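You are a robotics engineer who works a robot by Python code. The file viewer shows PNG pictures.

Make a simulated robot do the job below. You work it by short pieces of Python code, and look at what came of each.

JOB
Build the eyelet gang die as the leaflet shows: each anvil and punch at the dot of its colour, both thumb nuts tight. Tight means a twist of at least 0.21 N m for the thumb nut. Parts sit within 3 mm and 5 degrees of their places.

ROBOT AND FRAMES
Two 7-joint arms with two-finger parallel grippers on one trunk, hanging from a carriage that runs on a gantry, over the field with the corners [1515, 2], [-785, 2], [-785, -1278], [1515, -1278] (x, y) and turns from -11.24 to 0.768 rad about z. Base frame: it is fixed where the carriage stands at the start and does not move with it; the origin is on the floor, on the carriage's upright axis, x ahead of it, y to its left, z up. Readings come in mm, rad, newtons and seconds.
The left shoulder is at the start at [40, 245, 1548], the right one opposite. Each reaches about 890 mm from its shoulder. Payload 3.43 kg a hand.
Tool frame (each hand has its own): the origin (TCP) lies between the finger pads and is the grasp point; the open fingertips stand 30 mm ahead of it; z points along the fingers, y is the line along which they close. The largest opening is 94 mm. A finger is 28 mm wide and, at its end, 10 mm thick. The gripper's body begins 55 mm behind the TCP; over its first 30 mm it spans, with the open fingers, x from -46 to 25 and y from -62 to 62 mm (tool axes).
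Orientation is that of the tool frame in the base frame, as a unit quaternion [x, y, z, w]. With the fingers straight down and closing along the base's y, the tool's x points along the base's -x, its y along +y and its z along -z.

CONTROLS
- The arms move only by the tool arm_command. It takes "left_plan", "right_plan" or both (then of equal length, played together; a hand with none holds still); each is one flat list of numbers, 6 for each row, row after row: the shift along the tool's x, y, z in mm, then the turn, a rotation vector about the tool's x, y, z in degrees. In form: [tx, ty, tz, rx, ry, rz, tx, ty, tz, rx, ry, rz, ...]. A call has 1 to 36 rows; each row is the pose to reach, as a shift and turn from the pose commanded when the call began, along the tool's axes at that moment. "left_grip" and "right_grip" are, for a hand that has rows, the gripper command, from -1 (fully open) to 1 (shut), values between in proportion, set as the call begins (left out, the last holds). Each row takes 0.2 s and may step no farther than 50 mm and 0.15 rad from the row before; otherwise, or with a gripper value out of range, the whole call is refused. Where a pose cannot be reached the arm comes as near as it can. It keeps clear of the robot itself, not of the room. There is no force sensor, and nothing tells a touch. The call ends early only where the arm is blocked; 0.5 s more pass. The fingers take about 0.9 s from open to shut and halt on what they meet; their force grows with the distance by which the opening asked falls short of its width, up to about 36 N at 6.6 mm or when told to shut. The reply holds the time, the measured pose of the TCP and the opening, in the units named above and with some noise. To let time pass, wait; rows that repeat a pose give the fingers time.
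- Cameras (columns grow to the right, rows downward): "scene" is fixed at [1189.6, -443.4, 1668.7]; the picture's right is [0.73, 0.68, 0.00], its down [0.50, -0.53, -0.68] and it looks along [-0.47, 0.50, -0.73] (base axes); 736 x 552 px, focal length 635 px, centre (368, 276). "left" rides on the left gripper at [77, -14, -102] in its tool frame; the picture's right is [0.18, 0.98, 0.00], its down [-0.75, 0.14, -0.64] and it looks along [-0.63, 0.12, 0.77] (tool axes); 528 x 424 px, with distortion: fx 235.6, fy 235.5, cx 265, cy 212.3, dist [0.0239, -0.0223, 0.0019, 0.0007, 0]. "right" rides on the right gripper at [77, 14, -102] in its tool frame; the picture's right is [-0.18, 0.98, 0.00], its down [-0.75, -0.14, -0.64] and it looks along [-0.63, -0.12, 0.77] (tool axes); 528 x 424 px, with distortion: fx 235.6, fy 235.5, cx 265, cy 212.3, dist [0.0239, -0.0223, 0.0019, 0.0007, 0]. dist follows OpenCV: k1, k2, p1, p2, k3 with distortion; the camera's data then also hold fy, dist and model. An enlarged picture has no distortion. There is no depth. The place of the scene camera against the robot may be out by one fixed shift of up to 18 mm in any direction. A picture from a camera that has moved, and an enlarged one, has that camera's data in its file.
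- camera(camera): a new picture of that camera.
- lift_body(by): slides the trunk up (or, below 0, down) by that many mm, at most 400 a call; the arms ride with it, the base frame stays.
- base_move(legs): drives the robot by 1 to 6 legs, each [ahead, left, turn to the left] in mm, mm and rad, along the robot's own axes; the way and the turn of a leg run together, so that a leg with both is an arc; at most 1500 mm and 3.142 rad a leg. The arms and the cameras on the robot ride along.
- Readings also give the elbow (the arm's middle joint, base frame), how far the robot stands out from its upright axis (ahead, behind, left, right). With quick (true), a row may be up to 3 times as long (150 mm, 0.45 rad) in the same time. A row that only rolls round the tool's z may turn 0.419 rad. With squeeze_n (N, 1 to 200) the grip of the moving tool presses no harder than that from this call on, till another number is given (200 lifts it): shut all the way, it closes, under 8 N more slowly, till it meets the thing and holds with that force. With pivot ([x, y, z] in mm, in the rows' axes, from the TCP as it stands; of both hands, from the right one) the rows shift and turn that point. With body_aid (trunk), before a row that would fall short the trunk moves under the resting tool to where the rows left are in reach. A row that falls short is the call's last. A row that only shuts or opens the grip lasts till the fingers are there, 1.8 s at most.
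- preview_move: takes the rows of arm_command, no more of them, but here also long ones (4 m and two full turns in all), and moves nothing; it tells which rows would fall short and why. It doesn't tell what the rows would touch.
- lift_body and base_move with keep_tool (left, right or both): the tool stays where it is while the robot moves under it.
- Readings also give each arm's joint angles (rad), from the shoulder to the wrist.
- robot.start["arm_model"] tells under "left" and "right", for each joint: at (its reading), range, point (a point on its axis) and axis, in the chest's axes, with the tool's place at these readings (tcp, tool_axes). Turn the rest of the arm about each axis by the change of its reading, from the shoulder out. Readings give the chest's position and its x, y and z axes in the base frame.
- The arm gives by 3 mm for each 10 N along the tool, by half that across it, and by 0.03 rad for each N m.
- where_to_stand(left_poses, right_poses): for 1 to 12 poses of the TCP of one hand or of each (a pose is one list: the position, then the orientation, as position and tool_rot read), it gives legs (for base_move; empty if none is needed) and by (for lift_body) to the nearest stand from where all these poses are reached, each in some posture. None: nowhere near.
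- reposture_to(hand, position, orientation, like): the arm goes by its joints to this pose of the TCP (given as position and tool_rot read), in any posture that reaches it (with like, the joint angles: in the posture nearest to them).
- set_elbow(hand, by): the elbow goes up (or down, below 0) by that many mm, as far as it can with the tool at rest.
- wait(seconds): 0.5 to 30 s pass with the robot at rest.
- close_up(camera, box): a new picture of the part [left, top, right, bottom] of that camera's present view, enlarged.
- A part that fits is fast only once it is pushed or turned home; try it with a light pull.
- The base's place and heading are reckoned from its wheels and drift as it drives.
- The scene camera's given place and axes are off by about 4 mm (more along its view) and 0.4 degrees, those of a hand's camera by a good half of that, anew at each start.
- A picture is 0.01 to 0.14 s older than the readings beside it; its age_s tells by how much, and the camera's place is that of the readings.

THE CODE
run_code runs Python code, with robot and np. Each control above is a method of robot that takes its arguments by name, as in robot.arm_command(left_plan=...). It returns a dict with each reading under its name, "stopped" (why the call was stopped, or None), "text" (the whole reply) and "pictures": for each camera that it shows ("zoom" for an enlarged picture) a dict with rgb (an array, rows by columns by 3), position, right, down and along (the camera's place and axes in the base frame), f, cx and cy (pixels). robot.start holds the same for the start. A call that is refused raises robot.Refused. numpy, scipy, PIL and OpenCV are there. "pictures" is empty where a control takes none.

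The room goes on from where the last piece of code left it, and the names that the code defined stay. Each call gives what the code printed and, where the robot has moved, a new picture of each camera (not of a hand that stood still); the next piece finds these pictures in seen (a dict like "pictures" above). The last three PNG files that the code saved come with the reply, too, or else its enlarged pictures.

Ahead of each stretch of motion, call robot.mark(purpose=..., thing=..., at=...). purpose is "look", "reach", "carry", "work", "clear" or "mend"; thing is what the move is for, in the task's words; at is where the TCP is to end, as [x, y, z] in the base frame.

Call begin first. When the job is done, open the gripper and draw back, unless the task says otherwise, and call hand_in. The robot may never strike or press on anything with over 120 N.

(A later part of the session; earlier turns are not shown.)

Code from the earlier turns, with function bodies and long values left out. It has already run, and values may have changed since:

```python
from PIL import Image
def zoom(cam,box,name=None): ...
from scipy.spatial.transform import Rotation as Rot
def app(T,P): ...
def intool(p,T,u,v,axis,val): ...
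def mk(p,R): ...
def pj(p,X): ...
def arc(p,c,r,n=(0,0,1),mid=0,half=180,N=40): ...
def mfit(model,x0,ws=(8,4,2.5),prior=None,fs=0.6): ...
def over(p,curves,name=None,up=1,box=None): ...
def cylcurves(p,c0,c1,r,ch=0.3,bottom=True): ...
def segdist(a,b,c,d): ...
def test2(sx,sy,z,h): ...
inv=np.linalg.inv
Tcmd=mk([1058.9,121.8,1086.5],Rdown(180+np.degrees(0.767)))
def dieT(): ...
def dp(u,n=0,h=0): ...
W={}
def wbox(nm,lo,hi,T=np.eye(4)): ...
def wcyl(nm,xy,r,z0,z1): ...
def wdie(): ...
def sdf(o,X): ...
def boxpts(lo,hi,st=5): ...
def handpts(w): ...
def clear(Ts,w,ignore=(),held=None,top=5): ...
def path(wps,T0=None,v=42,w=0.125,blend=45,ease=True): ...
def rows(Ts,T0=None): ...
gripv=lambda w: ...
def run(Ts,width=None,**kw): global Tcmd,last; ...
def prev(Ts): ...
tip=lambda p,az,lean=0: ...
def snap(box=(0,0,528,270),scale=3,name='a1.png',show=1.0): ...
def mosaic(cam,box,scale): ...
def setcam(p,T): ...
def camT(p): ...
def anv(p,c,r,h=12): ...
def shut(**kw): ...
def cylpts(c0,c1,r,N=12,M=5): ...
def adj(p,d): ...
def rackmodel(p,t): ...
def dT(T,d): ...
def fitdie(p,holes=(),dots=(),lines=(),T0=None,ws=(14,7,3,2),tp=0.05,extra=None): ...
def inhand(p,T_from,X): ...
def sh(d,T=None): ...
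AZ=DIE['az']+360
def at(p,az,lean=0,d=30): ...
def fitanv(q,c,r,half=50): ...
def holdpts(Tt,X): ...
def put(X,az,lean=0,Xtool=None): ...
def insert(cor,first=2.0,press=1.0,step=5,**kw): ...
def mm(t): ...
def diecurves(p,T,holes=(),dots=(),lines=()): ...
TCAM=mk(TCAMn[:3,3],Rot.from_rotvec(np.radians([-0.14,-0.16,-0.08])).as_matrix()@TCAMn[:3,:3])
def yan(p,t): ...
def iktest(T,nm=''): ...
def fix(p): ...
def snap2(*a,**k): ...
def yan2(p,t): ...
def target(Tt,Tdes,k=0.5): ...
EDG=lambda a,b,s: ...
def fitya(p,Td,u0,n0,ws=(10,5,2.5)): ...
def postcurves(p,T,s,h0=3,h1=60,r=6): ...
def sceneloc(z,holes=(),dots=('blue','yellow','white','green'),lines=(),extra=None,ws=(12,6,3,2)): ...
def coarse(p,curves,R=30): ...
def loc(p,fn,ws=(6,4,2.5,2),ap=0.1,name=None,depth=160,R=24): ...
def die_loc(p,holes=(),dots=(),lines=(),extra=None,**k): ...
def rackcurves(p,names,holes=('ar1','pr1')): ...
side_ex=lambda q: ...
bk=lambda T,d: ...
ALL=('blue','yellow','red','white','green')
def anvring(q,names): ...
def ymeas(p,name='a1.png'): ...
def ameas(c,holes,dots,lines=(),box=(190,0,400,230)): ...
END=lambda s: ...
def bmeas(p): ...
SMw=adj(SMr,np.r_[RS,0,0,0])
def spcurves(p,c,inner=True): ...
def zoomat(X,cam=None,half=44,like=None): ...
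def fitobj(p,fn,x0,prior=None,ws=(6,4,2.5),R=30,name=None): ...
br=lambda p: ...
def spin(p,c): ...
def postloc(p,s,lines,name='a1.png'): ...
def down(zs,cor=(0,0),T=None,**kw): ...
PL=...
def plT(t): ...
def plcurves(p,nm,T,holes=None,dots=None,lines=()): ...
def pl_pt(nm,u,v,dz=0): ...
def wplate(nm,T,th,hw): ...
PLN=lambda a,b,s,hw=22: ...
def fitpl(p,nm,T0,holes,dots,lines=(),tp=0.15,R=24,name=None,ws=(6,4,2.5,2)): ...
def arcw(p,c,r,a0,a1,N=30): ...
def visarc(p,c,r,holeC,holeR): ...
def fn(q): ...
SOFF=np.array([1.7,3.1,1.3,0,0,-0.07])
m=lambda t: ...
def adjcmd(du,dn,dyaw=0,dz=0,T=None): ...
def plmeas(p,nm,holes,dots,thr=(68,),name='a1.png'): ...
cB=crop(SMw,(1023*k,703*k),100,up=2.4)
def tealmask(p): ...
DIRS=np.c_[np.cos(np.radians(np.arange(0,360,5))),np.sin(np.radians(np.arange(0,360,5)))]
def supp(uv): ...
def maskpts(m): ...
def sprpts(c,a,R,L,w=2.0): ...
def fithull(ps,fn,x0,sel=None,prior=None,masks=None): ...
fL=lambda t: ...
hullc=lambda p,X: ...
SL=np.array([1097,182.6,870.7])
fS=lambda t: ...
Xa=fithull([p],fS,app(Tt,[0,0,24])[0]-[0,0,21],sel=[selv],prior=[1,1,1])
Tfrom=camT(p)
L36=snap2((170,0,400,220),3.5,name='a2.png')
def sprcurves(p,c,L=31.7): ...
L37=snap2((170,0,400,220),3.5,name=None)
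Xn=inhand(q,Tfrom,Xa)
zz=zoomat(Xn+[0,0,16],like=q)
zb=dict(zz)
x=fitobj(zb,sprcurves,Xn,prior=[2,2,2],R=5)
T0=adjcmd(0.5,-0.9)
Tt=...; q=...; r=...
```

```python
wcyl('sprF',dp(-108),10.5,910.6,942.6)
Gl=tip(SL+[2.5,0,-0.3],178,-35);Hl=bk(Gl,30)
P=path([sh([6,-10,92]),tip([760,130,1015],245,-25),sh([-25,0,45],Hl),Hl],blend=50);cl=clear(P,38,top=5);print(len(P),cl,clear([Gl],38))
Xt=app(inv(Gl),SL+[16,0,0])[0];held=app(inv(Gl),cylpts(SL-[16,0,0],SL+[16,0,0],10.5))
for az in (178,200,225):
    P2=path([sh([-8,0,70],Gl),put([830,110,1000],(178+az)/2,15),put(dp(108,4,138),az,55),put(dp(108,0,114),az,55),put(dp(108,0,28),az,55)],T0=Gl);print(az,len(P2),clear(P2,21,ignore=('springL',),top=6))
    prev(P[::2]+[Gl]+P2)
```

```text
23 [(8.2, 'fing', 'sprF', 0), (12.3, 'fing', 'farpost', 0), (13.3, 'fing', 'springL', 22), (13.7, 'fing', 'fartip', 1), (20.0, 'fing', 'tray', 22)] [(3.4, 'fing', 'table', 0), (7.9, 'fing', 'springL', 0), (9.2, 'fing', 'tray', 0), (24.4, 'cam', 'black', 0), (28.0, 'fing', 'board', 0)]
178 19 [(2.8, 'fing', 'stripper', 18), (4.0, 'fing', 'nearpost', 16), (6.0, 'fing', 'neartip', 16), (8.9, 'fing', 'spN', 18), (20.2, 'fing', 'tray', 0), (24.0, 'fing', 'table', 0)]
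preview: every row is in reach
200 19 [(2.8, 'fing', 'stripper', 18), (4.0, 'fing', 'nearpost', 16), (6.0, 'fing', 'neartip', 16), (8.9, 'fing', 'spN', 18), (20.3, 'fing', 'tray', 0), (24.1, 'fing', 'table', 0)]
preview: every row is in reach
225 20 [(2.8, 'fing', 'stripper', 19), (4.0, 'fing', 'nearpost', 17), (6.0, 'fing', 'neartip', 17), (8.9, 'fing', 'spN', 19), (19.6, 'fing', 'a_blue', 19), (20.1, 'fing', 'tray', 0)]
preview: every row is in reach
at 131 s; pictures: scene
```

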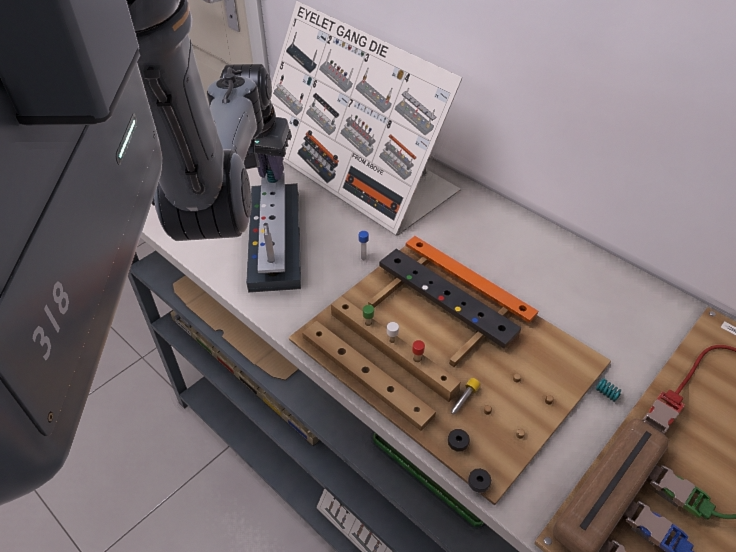

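```python
robot.mark(purpose='clear',thing='spring',at=P[2][:3,3].tolist())
run([Tcmd],width=38)
robot.mark(purpose='reach',thing='second spring',at=Gl[:3,3].tolist())
run(P)
L39=snap2((120,0,420,220),3,name='a2.png');zz=zoomat(SL,like=L39);Image.fromarray(zz['rgb']).save('a1.png')
zs=zoom('scene',[550,345,650,420],'a3.png')
```

```text
n 1 t 131.9 pos [404.  136.3 953.8] err [-1.    1.16 -0.29] rot [-0.03  0.02 -0.06] w 38.5 q [ 0.03  0.1   1.61  1.35 -0.1  -1.19 -0.18] chest 1546.3 None ["left joints allow a turn about the tool's z of: [5.76, -5.236]"]
n 23 t 138.4 pos [1066.   182.7  920.5] err [ 0.89 -1.1   0.95] rot [0.01 0.09 0.08] w 38.5 q [ 0.46  0.35 -0.22  0.65 -0.8  -0.33 -0.09] chest 1546.6 None ["left joints allow a turn about the tool's z of: [4.712, -6.283]"]
at 138 s; pictures: scene, left, a2.png, a1.png, a3.png
```

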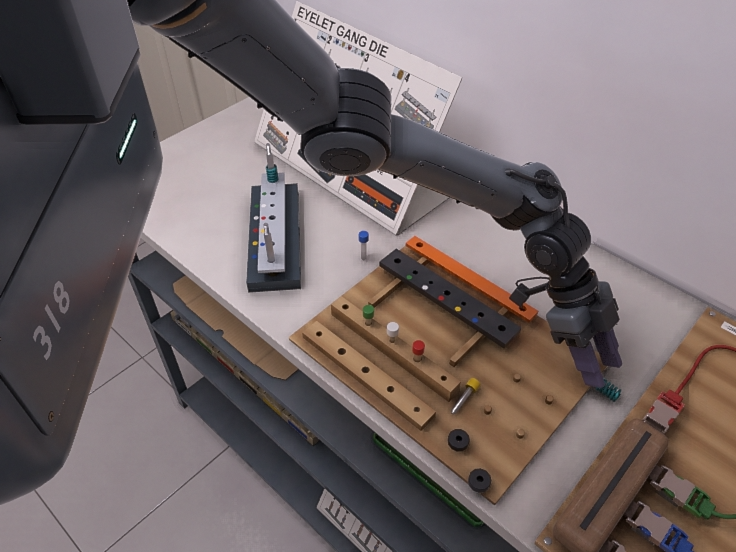

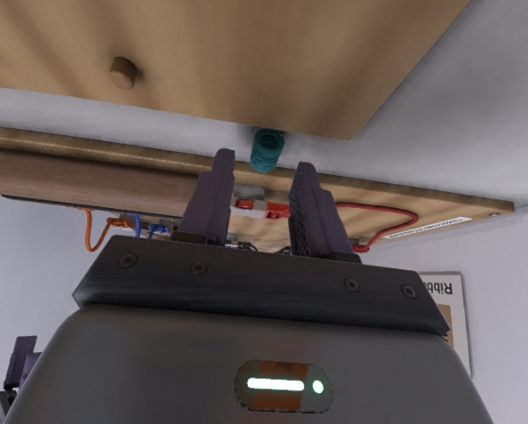

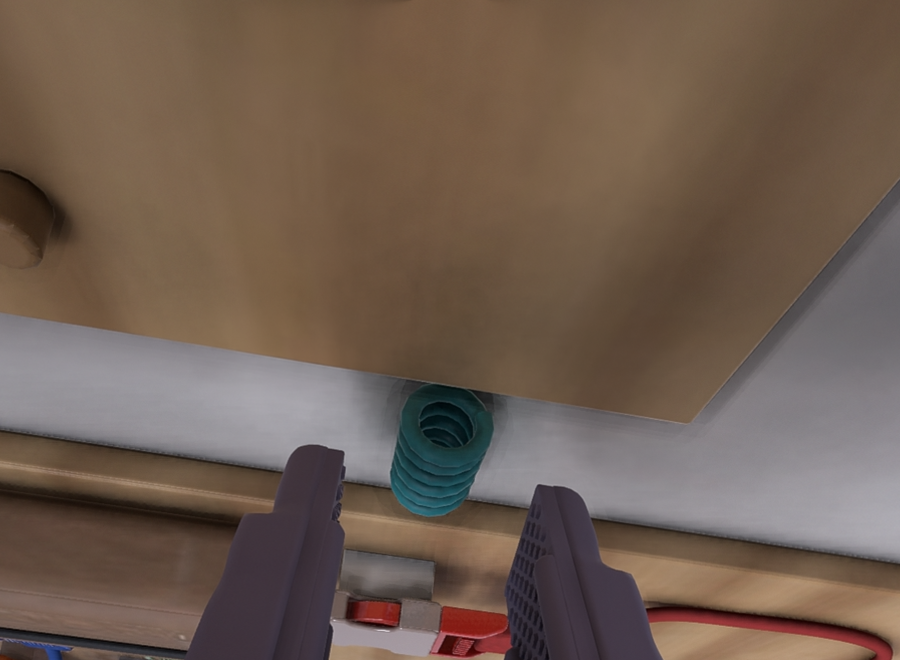

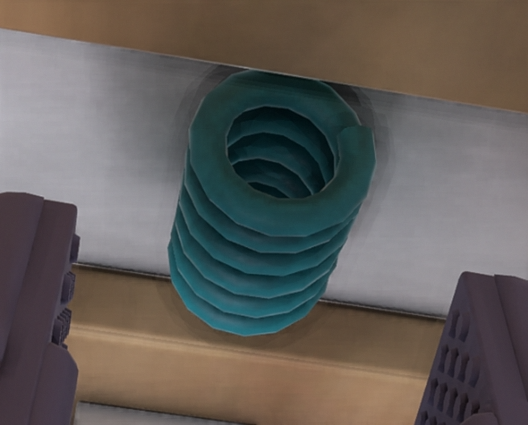

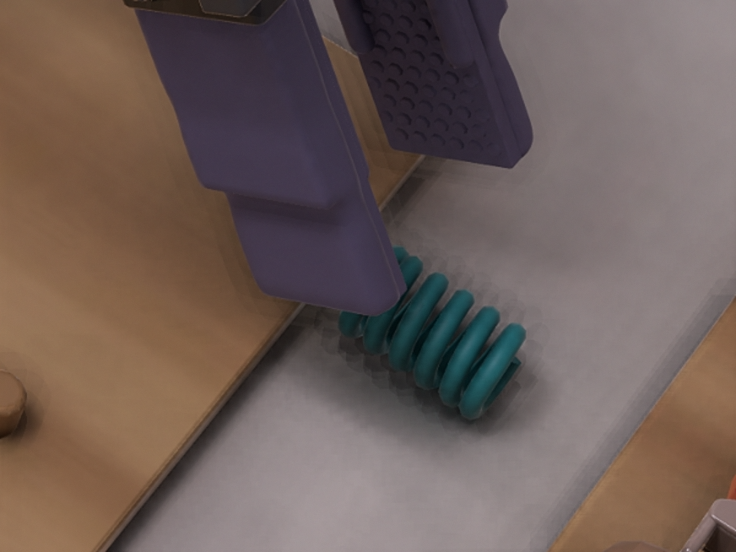

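```python
Tt=camT(zz)@inv(TCAM)
fL=lambda t:sprpts(t[:3],[np.cos(t[3]),np.sin(t[3]),0],10.47,31.7)
x1=fithull([zz],fL,[*SL,-0.04],prior=[5,5,5,1]);print(np.degrees(x1[3]))
x2=fithull([zz,cB],fL,[*SL,-0.04],prior=[5,5,5,1]);print(np.degrees(x2[3]))
over(zz,hullc(zz,fL(x2)),'a1.png');print('tool-cmd',Tt[:3,3]-Tcmd[:3,3])
zs2=adj(zs,np.r_[SMw['position']-zs['position'],0,0,0]);zs2=setcam(zs2,camT(SMw))
print('scene view of fingertip corners',[intool(zs2,Tt,u,v,1,20.3) for u,v in [(513,168),(392,150)]])
```

```text
hull [1099.93  182.86  868.91   -0.04] res 0.13
-2.4138413347669174
hull [1096.98  182.75  870.77   -0.03] res 0.38
-1.9388216316822036
tool-cmd [-1.22 -1.53  2.15]
scene view of fingertip corners [array([-14.45,  20.3 ,  30.8 ]), array([12.84, 20.3 , 31.14])]
at 138 s; pictures: a1.png
```

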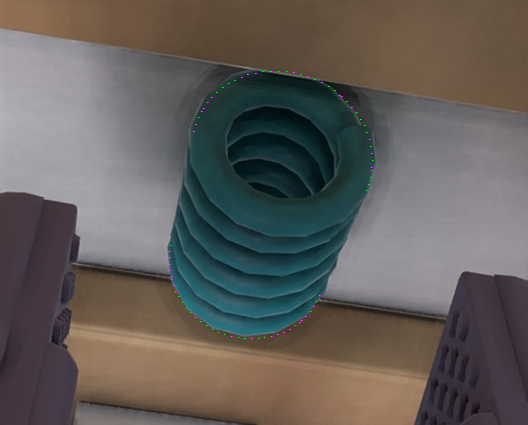

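```python
W.pop('springL');G=tip([1099.6,183.3,869.9],177.9,-35)
run([bk(G,18),bk(G,7),bk(G,1.8),G]);shut()
p=snap2((221,135,309,205),6,name='a1.png');Tt=camT(p)@inv(TCAM);print('tool-cmd',Tt[:3,3]-Tcmd[:3,3])
zs=zoom('scene',[550,345,650,420],'a3.png')
```

```text
n 4 t 139.7 pos [1083.9  183.2  894.5] err [ 1.5  -0.73  0.03] rot [-0.25 -0.02 -0.14] w 38.5 q [ 0.66  0.2   0.25  0.14 -0.62 -0.46 -0.74] chest 1546.6 None ["left joints allow a turn about the tool's z of: [2.269, -3.84]"]
n 1 t 140.4 pos [1082.   184.7  894.2] err [-0.4   0.77 -0.27] rot [-0.15 -0.02 -0.11] w 19.5 q [ 0.66  0.2   0.3   0.15 -0.6  -0.48 -0.78] chest 1546.6 None ["left joints allow a turn about the tool's z of: [2.269, -3.84]"]
tool-cmd [-0.59 -0.18 -0.48]
at 140 s; pictures: scene, left, a1.png, a3.png
```

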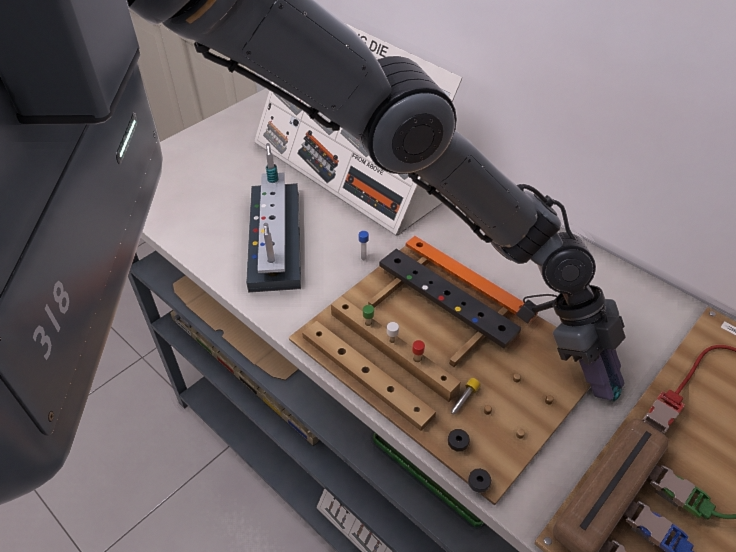

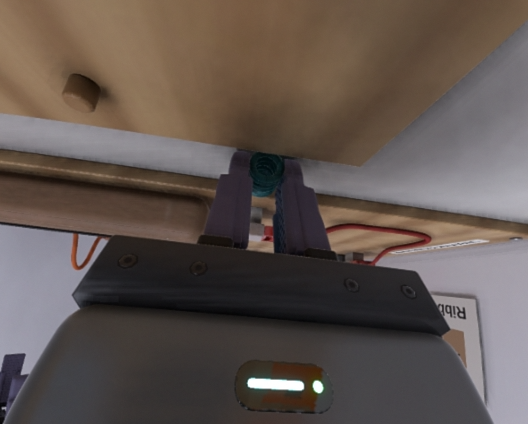

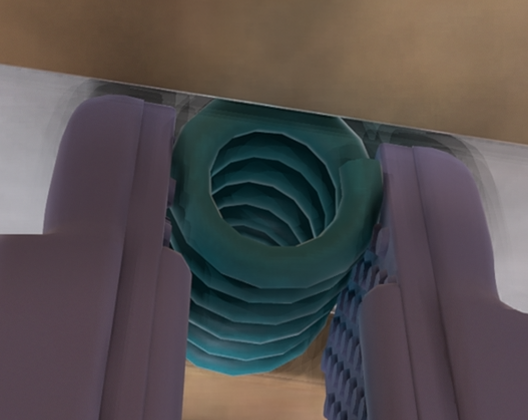

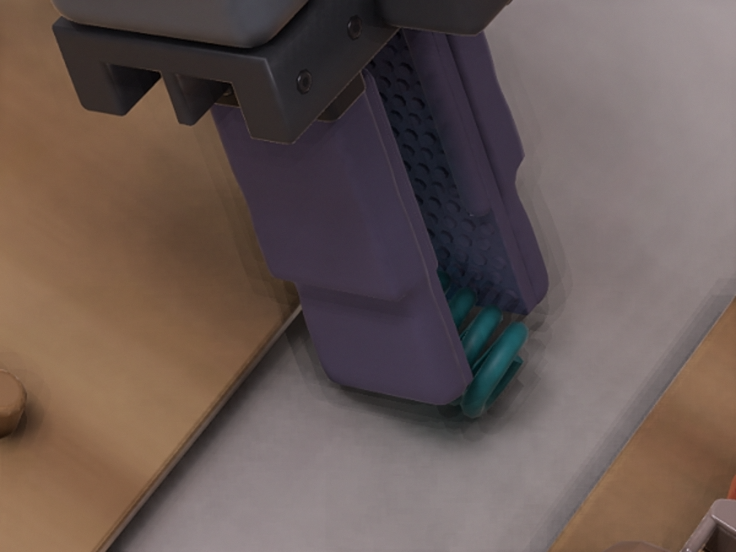

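```python
Tt0=sh([-0.3,0,-0.4]);av=np.array([np.cos(np.radians(-2.1)),np.sin(np.radians(-2.1)),0]);c_=np.array([1097.3,183,870.5])
Xt=app(inv(Tt0),c_+15.85*av)[0];Xt[1]=0;print(Xt);held=app(inv(Tt0),cylpts(c_-16*av,c_+16*av,10.5))
H=put(dp(108,0,115),178,55)
P=path([sh([-15,0,70]),put([830,110,1000],178,15),put(dp(110,3,138),178,55),H],blend=45);cl=clear(P,20,held=held,top=5);print(len(P),cl)
pv=robot.preview_move(left_plan=rows(P+[put(dp(108,0,h),178,55) for h in (80,50,27)]))['text'];print(pv);assert cl[0][0]>3 and 'every row' in pv
robot.mark(purpose='carry',thing='second spring',at=put(dp(108,0,28),178,55)[:3,3].tolist())
run(P)
L40=snap2((140,60,420,280),3.5,name='a2.png')
zs=zoom('scene',[230,190,320,260],'a3.png')
```

```text
[-11.93   0.    37.13]
17 [(7.2, 'held', 'neartip', 16), (10.7, 'fing', 'neartip', 16), (13.6, 'held', 'tray', 0), (18.4, 'fing', 'tray', 0), (21.1, 'held', 'table', 0)]
every row is in reach
n 17 t 144.7 pos [ 585.5   -3.7 1028.2] err [-0.67  1.31 -0.47] rot [-0.03  0.18  0.21] w 19.4 q [ 1.11  0.82 -2.44  1.76 -1.42 -0.29  1.96] chest 1549.1 None ["left joints allow a turn about the tool's z of: [4.887, -1.047]"]
at 145 s; pictures: scene, left, a2.png, a3.png
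```

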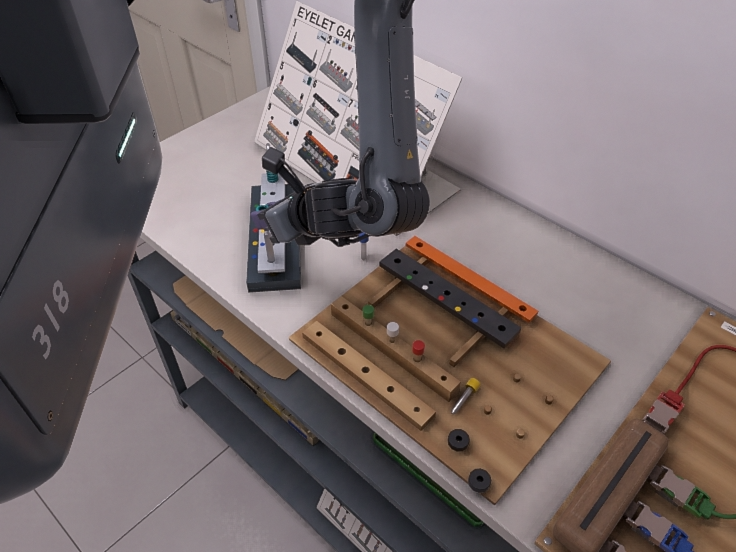

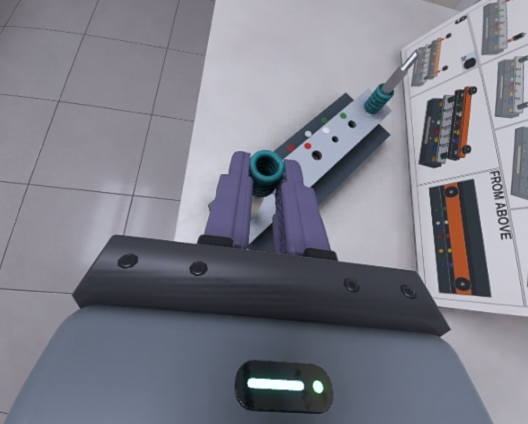

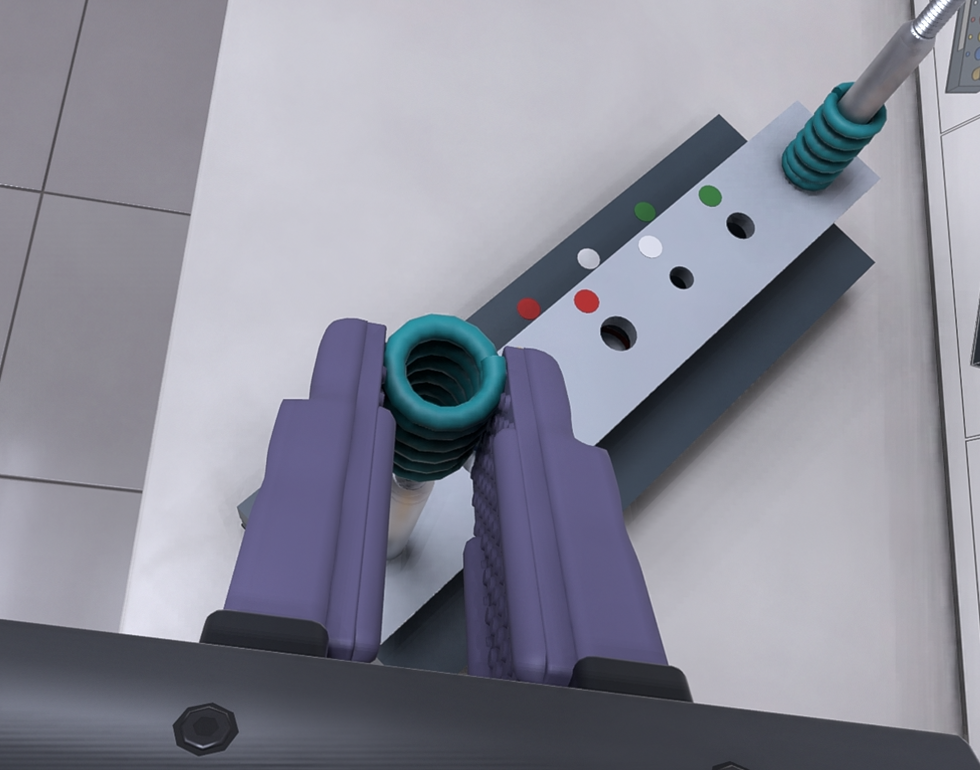

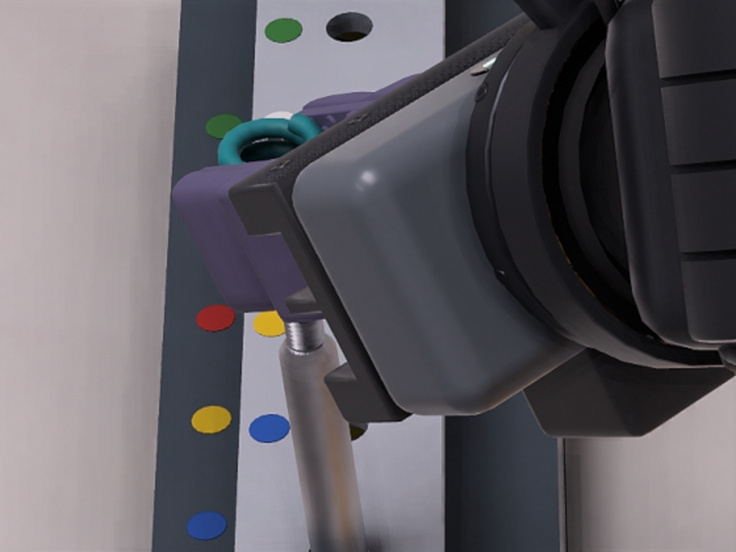

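```python
def topfn(q): return diecurves(q,dieT(),(),(),[EDG(-128,5,-1),EDG(-128,15,1),((-130,-43,0),(-130,-34,0)),((-130,43,0),(-130,27,0))])+plcurves(q,'stripper',PL['stripper']['T'],(-68,-34,0),(-68,-34,0))+postcurves(q,dieT(),-1,68,86)
q,Tt=loc(L40,topfn,depth=230,name='a2.png')
Xn=app(Tt,Xt)[0];zz=zoomat(Xn+[0,0,16],like=q)
x=fithull([zz],fS,Xn,sel=[np.abs(DIRS@np.array([-0.12,0.99]))>0.5],prior=[2,2,0.5]);print(app(inv(dieT()),Xn),app(inv(dieT()),x),app(inv(Tt),x))
over(zz,hullc(zz,fS(x))+postcurves(zz,dieT(),1,40,88)+[(zz,arc(zz,x+[0,0,29.7],6.5))],'a1.png',up=1.5)
```

```text
loc shift [1 5] adj [ 1.68 -1.49 -0.32  0.12  0.52  0.1 ] res 0.14 tool-cmd [ 1.21 -0.81 -2.46] [0.09 0.68 0.25] tool-meas [ 1.88 -2.12 -1.99]
hull [537.82   1.11 953.7 ] res 0.92
[[109.2   -0.08 112.82]] [[ 85.99 -12.57  71.1 ]] [[-31.84   5.33  81.97]]
at 145 s; pictures: a2.png, a1.png
```

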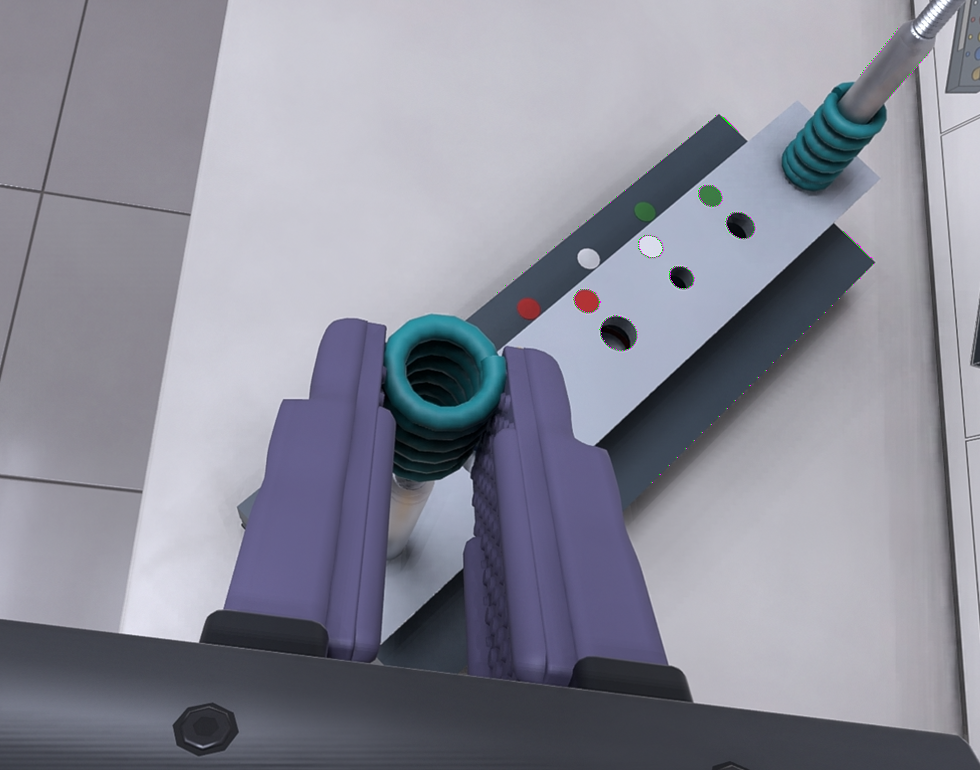

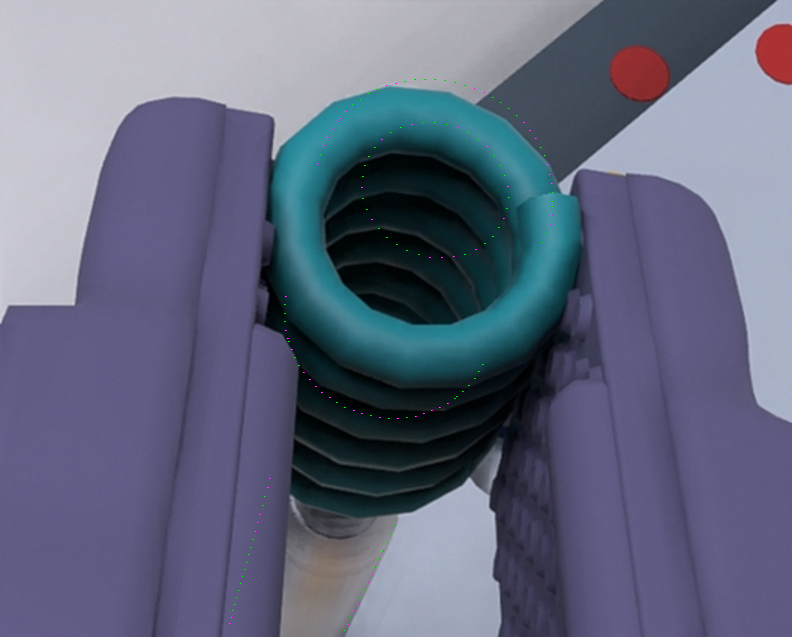

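```python
zb=dict(zz);zb['rgb']=np.array(br(zz));zb.pop('grad',None)
x=fitobj(zb,sprcurves,Xn,prior=[2,2,0.3],R=16);print(app(inv(dieT()),Xn),app(inv(dieT()),x),app(inv(Tt),x))
over(zb,sprcurves(zb,x)+hullc(zb,fS(x))+postcurves(zb,dieT(),1,40,88),'a1.png',up=1.5)
```

```text
fit [562.04  -5.12 992.48] shift [-6  2] res 0.45
[[109.2   -0.08 112.82]] [[108.2   -1.08 109.88]] [[-13.57  -0.12  39.95]]
at 145 s; pictures: a1.png
```

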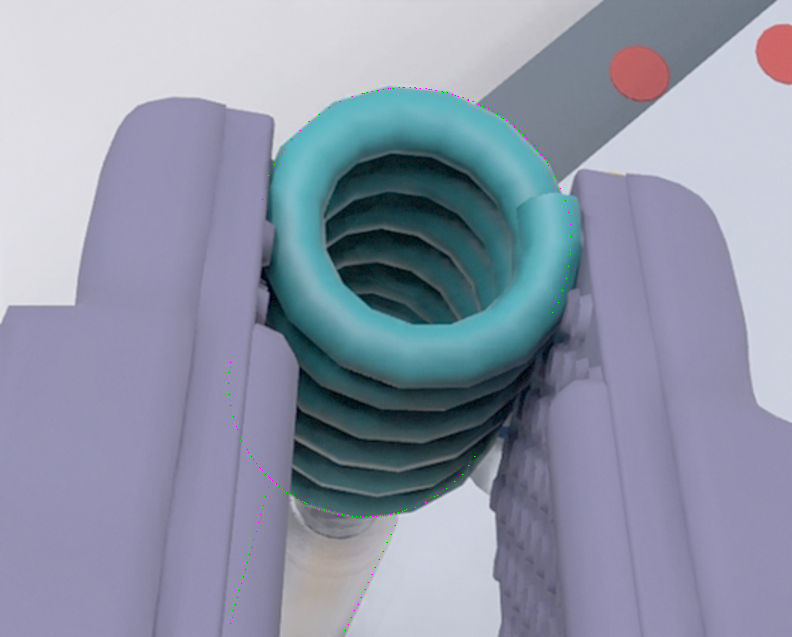

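```python
T0=adjcmd(-0.2,0.4)
r=down([5,13,20,26,32],T=T0)
if r['left_position'][2]-Tcmd[2,3]<3.5 and not r['stopped']:
    r=down([41,54,67,77,83,86],T=T0)
    L41=snap2((140,30,450,260),3,name=None)
    q,Tt=loc(L41,lambda q:diecurves(q,dieT(),(),(),[EDG(-128,5,-1),EDG(-128,15,1)])+plcurves(q,'stripper',PL['stripper']['T'],(-68,-34,0),(-68,-34,0)),depth=160,name='a1.png')
    print(app(inv(dieT()),app(Tt,Xt)))
    zs=zoom('scene',[230,210,320,280],'a3.png')
```

```text
n 5 t 146.2 pos [586.5  -3.9 995.7] err [ 0.21  0.68 -0.97] rot [-0.08  0.18  0.1 ] w 19.4 q [ 1.05  0.75 -2.45  1.64 -1.35 -0.27  1.92] chest 1546.3 None ["left joints allow a turn about the tool's z of: [4.887, -1.047]"]
n 6 t 147.7 pos [586.7  -4.  943.4] err [0.41 0.58 0.73] rot [-0.18  0.44  0.16] w 19.4 q [ 0.91  0.67 -2.4   1.41 -1.29 -0.25  1.83] chest 1545.9 None ["left joints allow a turn about the tool's z of: [4.887, -1.222]"]
loc shift [ 3 -4] adj [ 1.59 -0.01 -0.81 -0.08  0.15  0.1 ] res 0.13 tool-cmd [ 1.85 -0.63 -0.22] [-0.18  0.38  0.21] tool-meas [ 1.44 -1.2  -0.95]
[[109.56   0.89  28.94]]
at 148 s; pictures: scene, left, a1.png, a3.png
```

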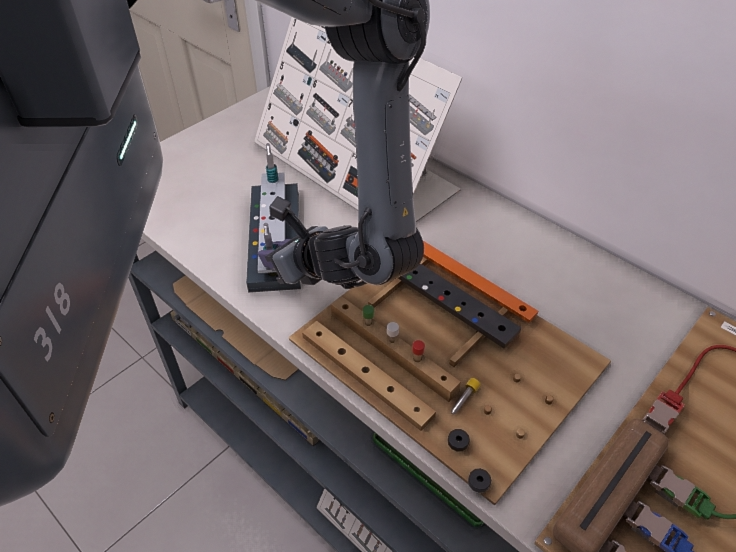

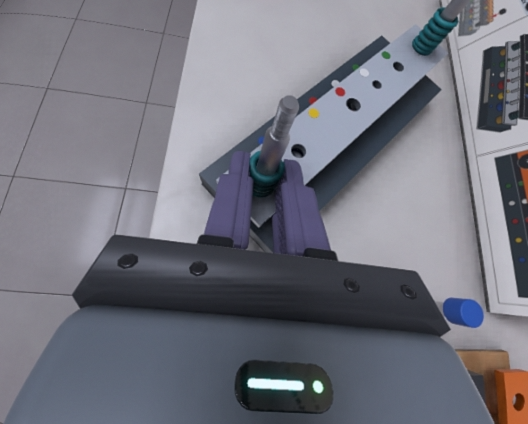

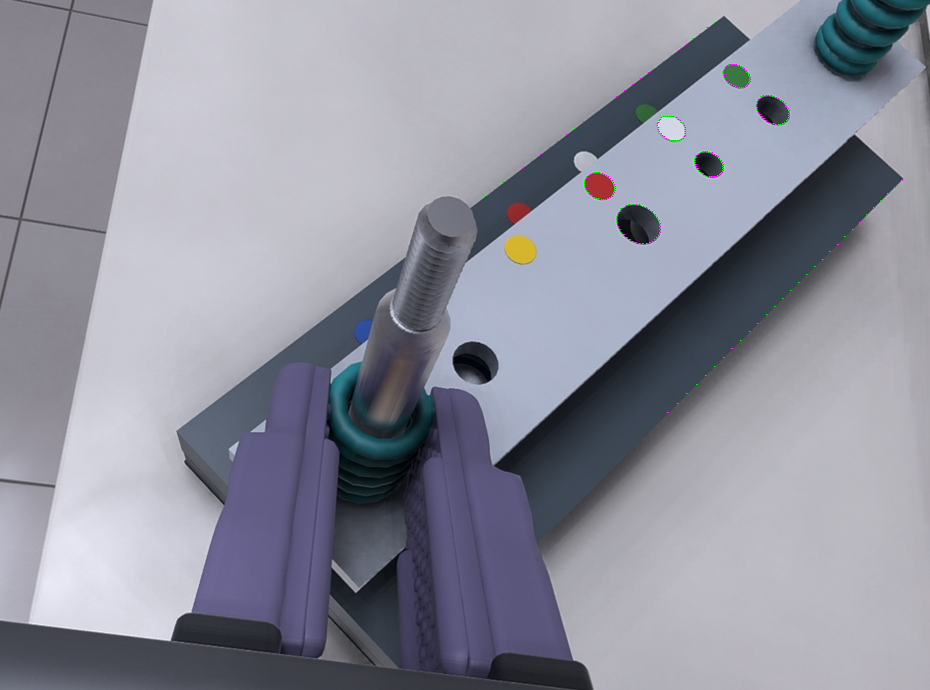

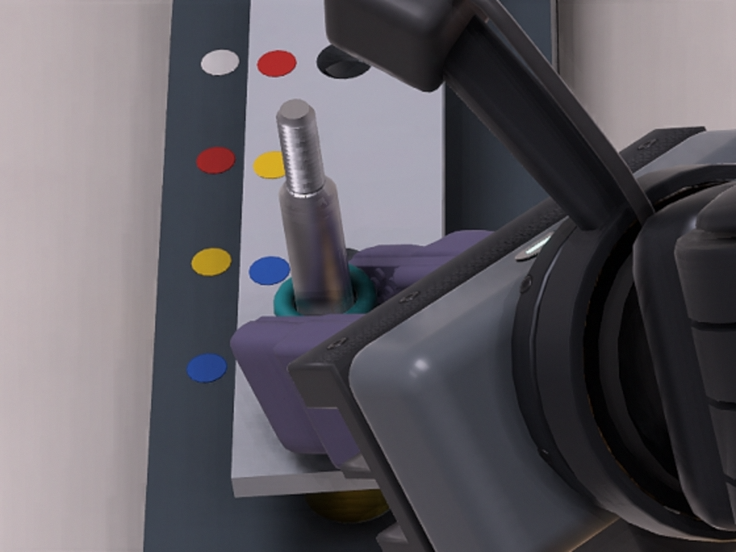

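```python
wcyl('sprN',dp(108),10.5,910.6,942.6)
Gp=tip(PL['black']['T'][:3,3]+[0,0,-15],180.07);Hp=sh([0,0,31],Gp)
P=path([bk(Tcmd,55),tip([740,110,965],179,22),sh([0,0,70],Gp),Hp],blend=40);cl=clear(P,54,top=6);print(len(P),cl,clear([Gp],54),clear([Tcmd],54,top=3))
Xt=app(inv(Gp),PL['black']['T'][:3,3])[0]
P2=path([sh([0,0,125],Gp),put(dp(0,0,150),AZ-180),put(dp(0,0,127),AZ-180),put(dp(0,0,72),AZ-180)],T0=Gp);prev(P+[Gp]+P2)
```

```text
12 [(16.8, 'fing', 'black', 11), (17.7, 'fing', 'sprN', 0), (19.5, 'fing', 'stripper', 0), (21.6, 'fing', 'nearpost', 0), (23.2, 'fing', 'orange', 11), (23.6, 'fing', 'neartip', 0)] [(5.0, 'fing', 'black', 0), (11.1, 'fing', 'orange', 0), (11.8, 'fing', 'tray', 0), (19.8, 'fing', 'table', 0), (70.0, 'body', 'black', 0)] [(4.2, 'fing', 'stripper', 0), (16.1, 'fing', 'sprN', 0), (19.3, 'fing', 'spN', 0)]
preview: every row is in reach
at 148 s; pictures: scene
```

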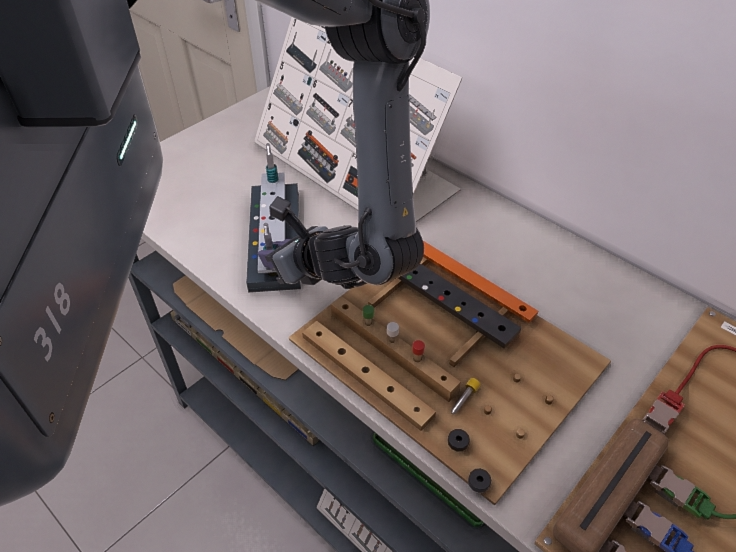

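```python
robot.mark(purpose='clear',thing='second spring',at=P[2][:3,3].tolist())
run([Tcmd],width=54)
robot.mark(purpose='reach',thing='black punch holder plate',at=Gp[:3,3].tolist())
run(P)
L42=snap2((170,0,380,270),3,name=None);Tt=camT(L42)@inv(TCAM)
Tp=fitpl(L42,'black',PL['black']['T'],(-68,-34,0,34),(-68,-34,0,34),[PLN(-75,50,1),PLN(-75,50,-1)],name='a1.png')
D=inv(Tt)@Tp;print('plate in tool',D[:3,3],np.degrees(np.arctan2(-D[1,0],-D[0,0])),'tool-cmd',Tt[:3,3]-Tcmd[:3,3])
zs=zoom('scene',[225,140,335,295],'a2.png')
```

```text
n 1 t 148.6 pos [586.2  -4.6 942.6] err [-0.09 -0.02 -0.07] rot [ 0.17 -0.08  0.1 ] w 54.5 q [ 0.91  0.67 -2.4   1.41 -1.28 -0.25  1.84] chest 1547.5 None ["left joints allow a turn about the tool's z of: [4.887, -1.222]"]
n 12 t 151.5 pos [813.  153.8 940.5] err [-1.05  0.6   0.17] rot [-0.11 -0.11  0.04] w 54.5 q [ 1.1   0.99 -2.09  1.41 -0.62 -0.12  1.24] chest 1547.9 None ["left joints allow a turn about the tool's z of: [4.363, -1.92]"]
plate [814.81 153.35 893.61] az 0.09 d [ 0.76  0.15 -0.72  0.05  0.01  0.02] res 0.2
plate in tool [-0.13  0.11 46.97] 0.022679791963056684 tool-cmd [0.44 0.17 0.25]
at 151 s; pictures: scene, left, a1.png, a2.png
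```

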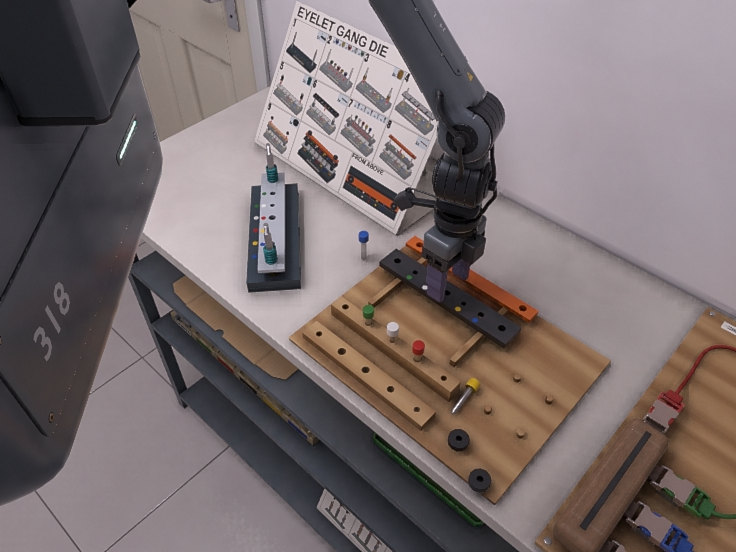

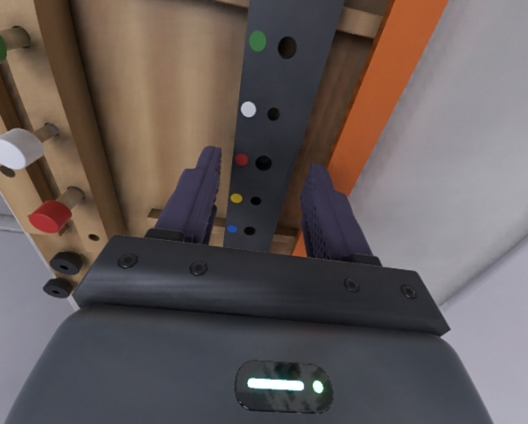

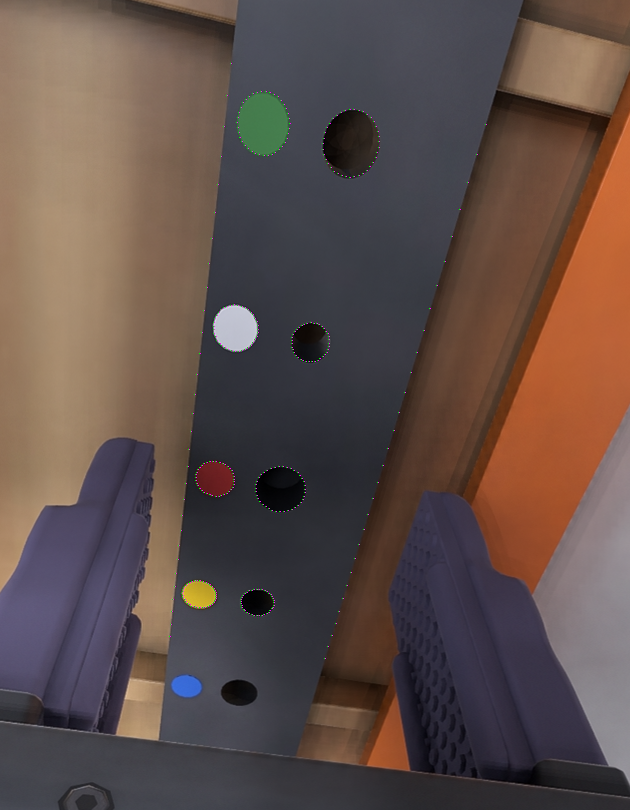

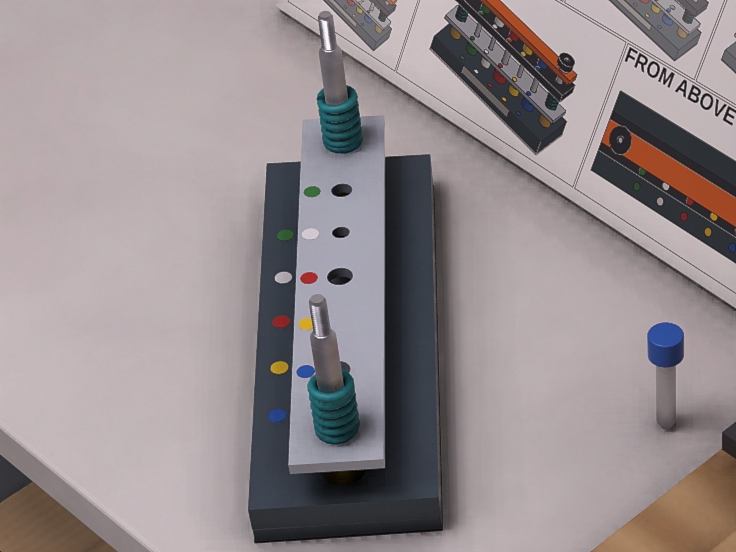

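```python
ZD=mosaic('scene',[235,135,320,297],6)
def fulldie(q):
    return diecurves(q,dieT(),(),ALL,[EDG(-125,125,-1),EDG(-125,125,1),END(1)])+postcurves(q,dieT(),1,64,86)+postcurves(q,dieT(),-1,64,86)+[(q,arc(q,dp(108*s,0,110.9),3,mid=180,half=80)) for s in (1,-1)]
z0=adj(ZD,SOFF);x,e=mfit(lambda t:fulldie(adj(z0,t)),np.zeros(6),ws=(8,4,2.5,2),prior=[10,10,10,.3,.3,.3]);print(x,e);SCN=camT(adj(z0,x));ZD=setcam(ZD,SCN);over(ZD,fulldie(ZD),'a2.png')
def szoom(box,name=None):
    p=setcam(zoom('scene',box,name),SCN);p['Tcmd']=p['Tm']=np.eye(4);return p
W.pop('black');G=Tcmd@mk([-0.1,0.1,32],np.eye(3));run(path([G],v=25));shut()
L43=snap2((190,0,370,250),3,name=None);Tt=camT(L43)@inv(TCAM)
Tp=fitpl(L43,'black',Tp,(-68,-34,0,34),(-68,-34),[PLN(-70,-20,1),PLN(-70,-20,-1)],name='a1.png')
Dp=inv(Tt)@Tp;print('plate in tool',Dp[:3,3],np.degrees(Rot.from_matrix(Dp[:3,:3]@np.diag([-1,1,-1])).as_rotvec()))
Xt=Dp[:3,3].copy();held=app(Dp,boxpts([-130,-22,-12],[130,22,0],6))
H=put(dp(0,0,129),AZ-180)
P=path([sh([0,0,45]),put([795,140,1032],176),put(dp(0,0,153),AZ-180),H],blend=45);cl=clear(P,44,held=held,top=6);print(len(P),cl);prev(P+[put(dp(0,0,71),AZ-180)])
```

```text
[-0.73 -0.92  1.74  0.01 -0.09 -0.03] 0.12180910520504337
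n 3 t 152.6 pos [813.5 153.7 909.2] err [-0.65  0.4   0.87] rot [-0.11 -0.11  0.04] w 54.5 q [ 1.02  0.93 -2.09  1.3  -0.57 -0.09  1.22] chest 1547.9 None ["left joints allow a turn about the tool's z of: [4.363, -2.094]"]
n 1 t 153.6 pos [813.5 153.8 909.2] err [-0.65  0.5   0.87] rot [-0.11 -0.11  0.04] w 43.7 q [ 1.02  0.93 -2.09  1.3  -0.57 -0.09  1.22] chest 1547.9 None ["left joints allow a turn about the tool's z of: [4.363, -2.094]"]
plate [814.13 153.73 893.36] az 0.07 d [-0.68  0.38 -0.25  0.09 -0.04 -0.02] res 0.25
plate in tool [-1.14 -0.01 15.31] [-0.18  0.17  0.01]
13 [(5.7, 'held', 'neartip', 12), (6.3, 'held', 'fartip', 12), (18.4, 'fing', 'orange', 0), (24.7, 'held', 'nearpost', 12), (25.3, 'held', 'farpost', 12), (28.4, 'held', 'orange', 0)]
preview: every row is in reach
at 154 s; pictures: scene, left, a2.png, a1.png
```

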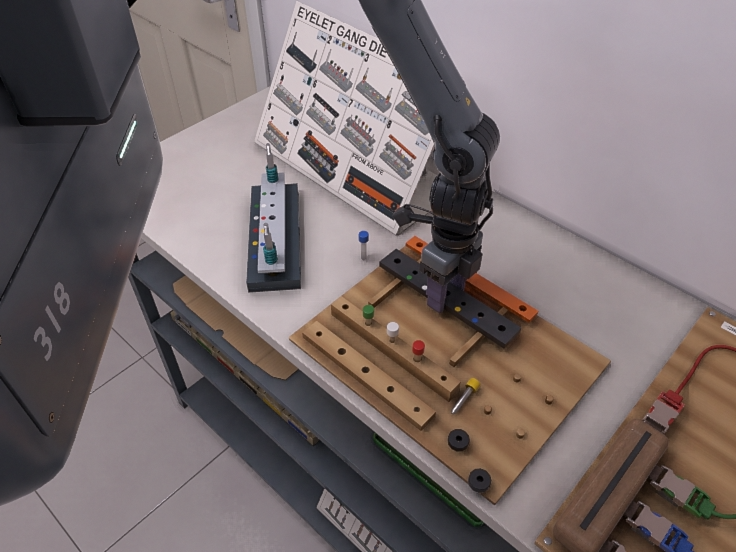

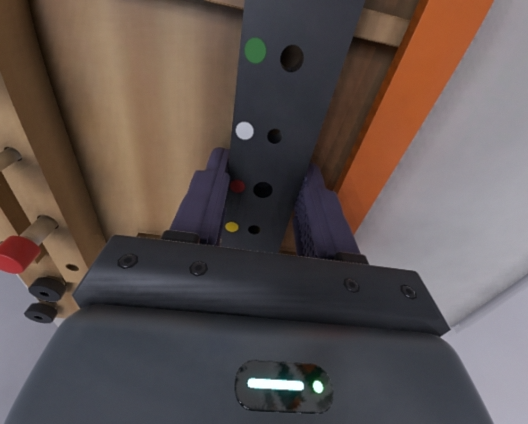

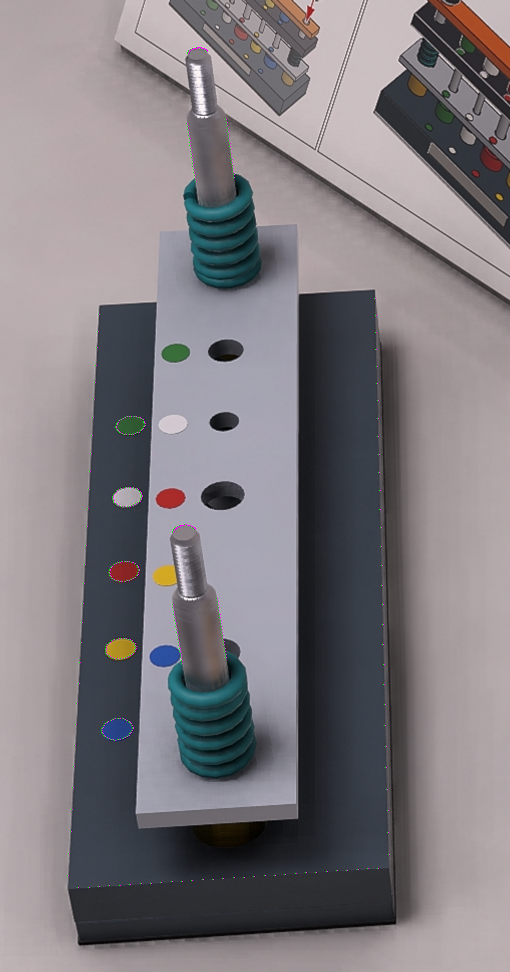

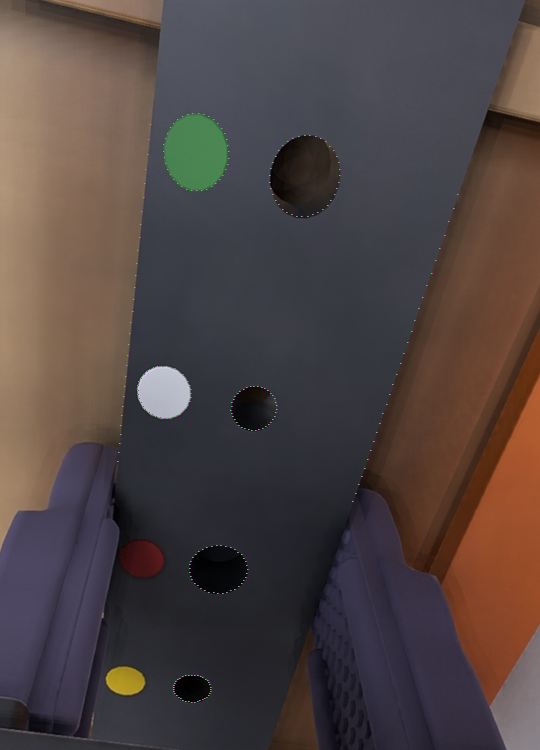

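```python
robot.mark(purpose='carry',thing='black punch holder plate',at=put(dp(0,0,72),AZ-180)[:3,3].tolist())
run(P)
L44=snap2((170,0,380,250),3,name='a1.png')
zs=szoom([215,150,335,260],'a2.png')
```

```text
n 13 t 156.7 pos [ 481.5   68.6 1027. ] err [0.24 0.03 0.09] rot [ 0.21 -0.08  0.11] w 44.1 q [ 1.06  1.84 -2.29  1.77 -0.36 -0.05 -0.09] chest 1547.0 None ["left joints allow a turn about the tool's z of: [2.967, -3.665]"]
at 157 s; pictures: scene, left, a1.png, a2.png
```

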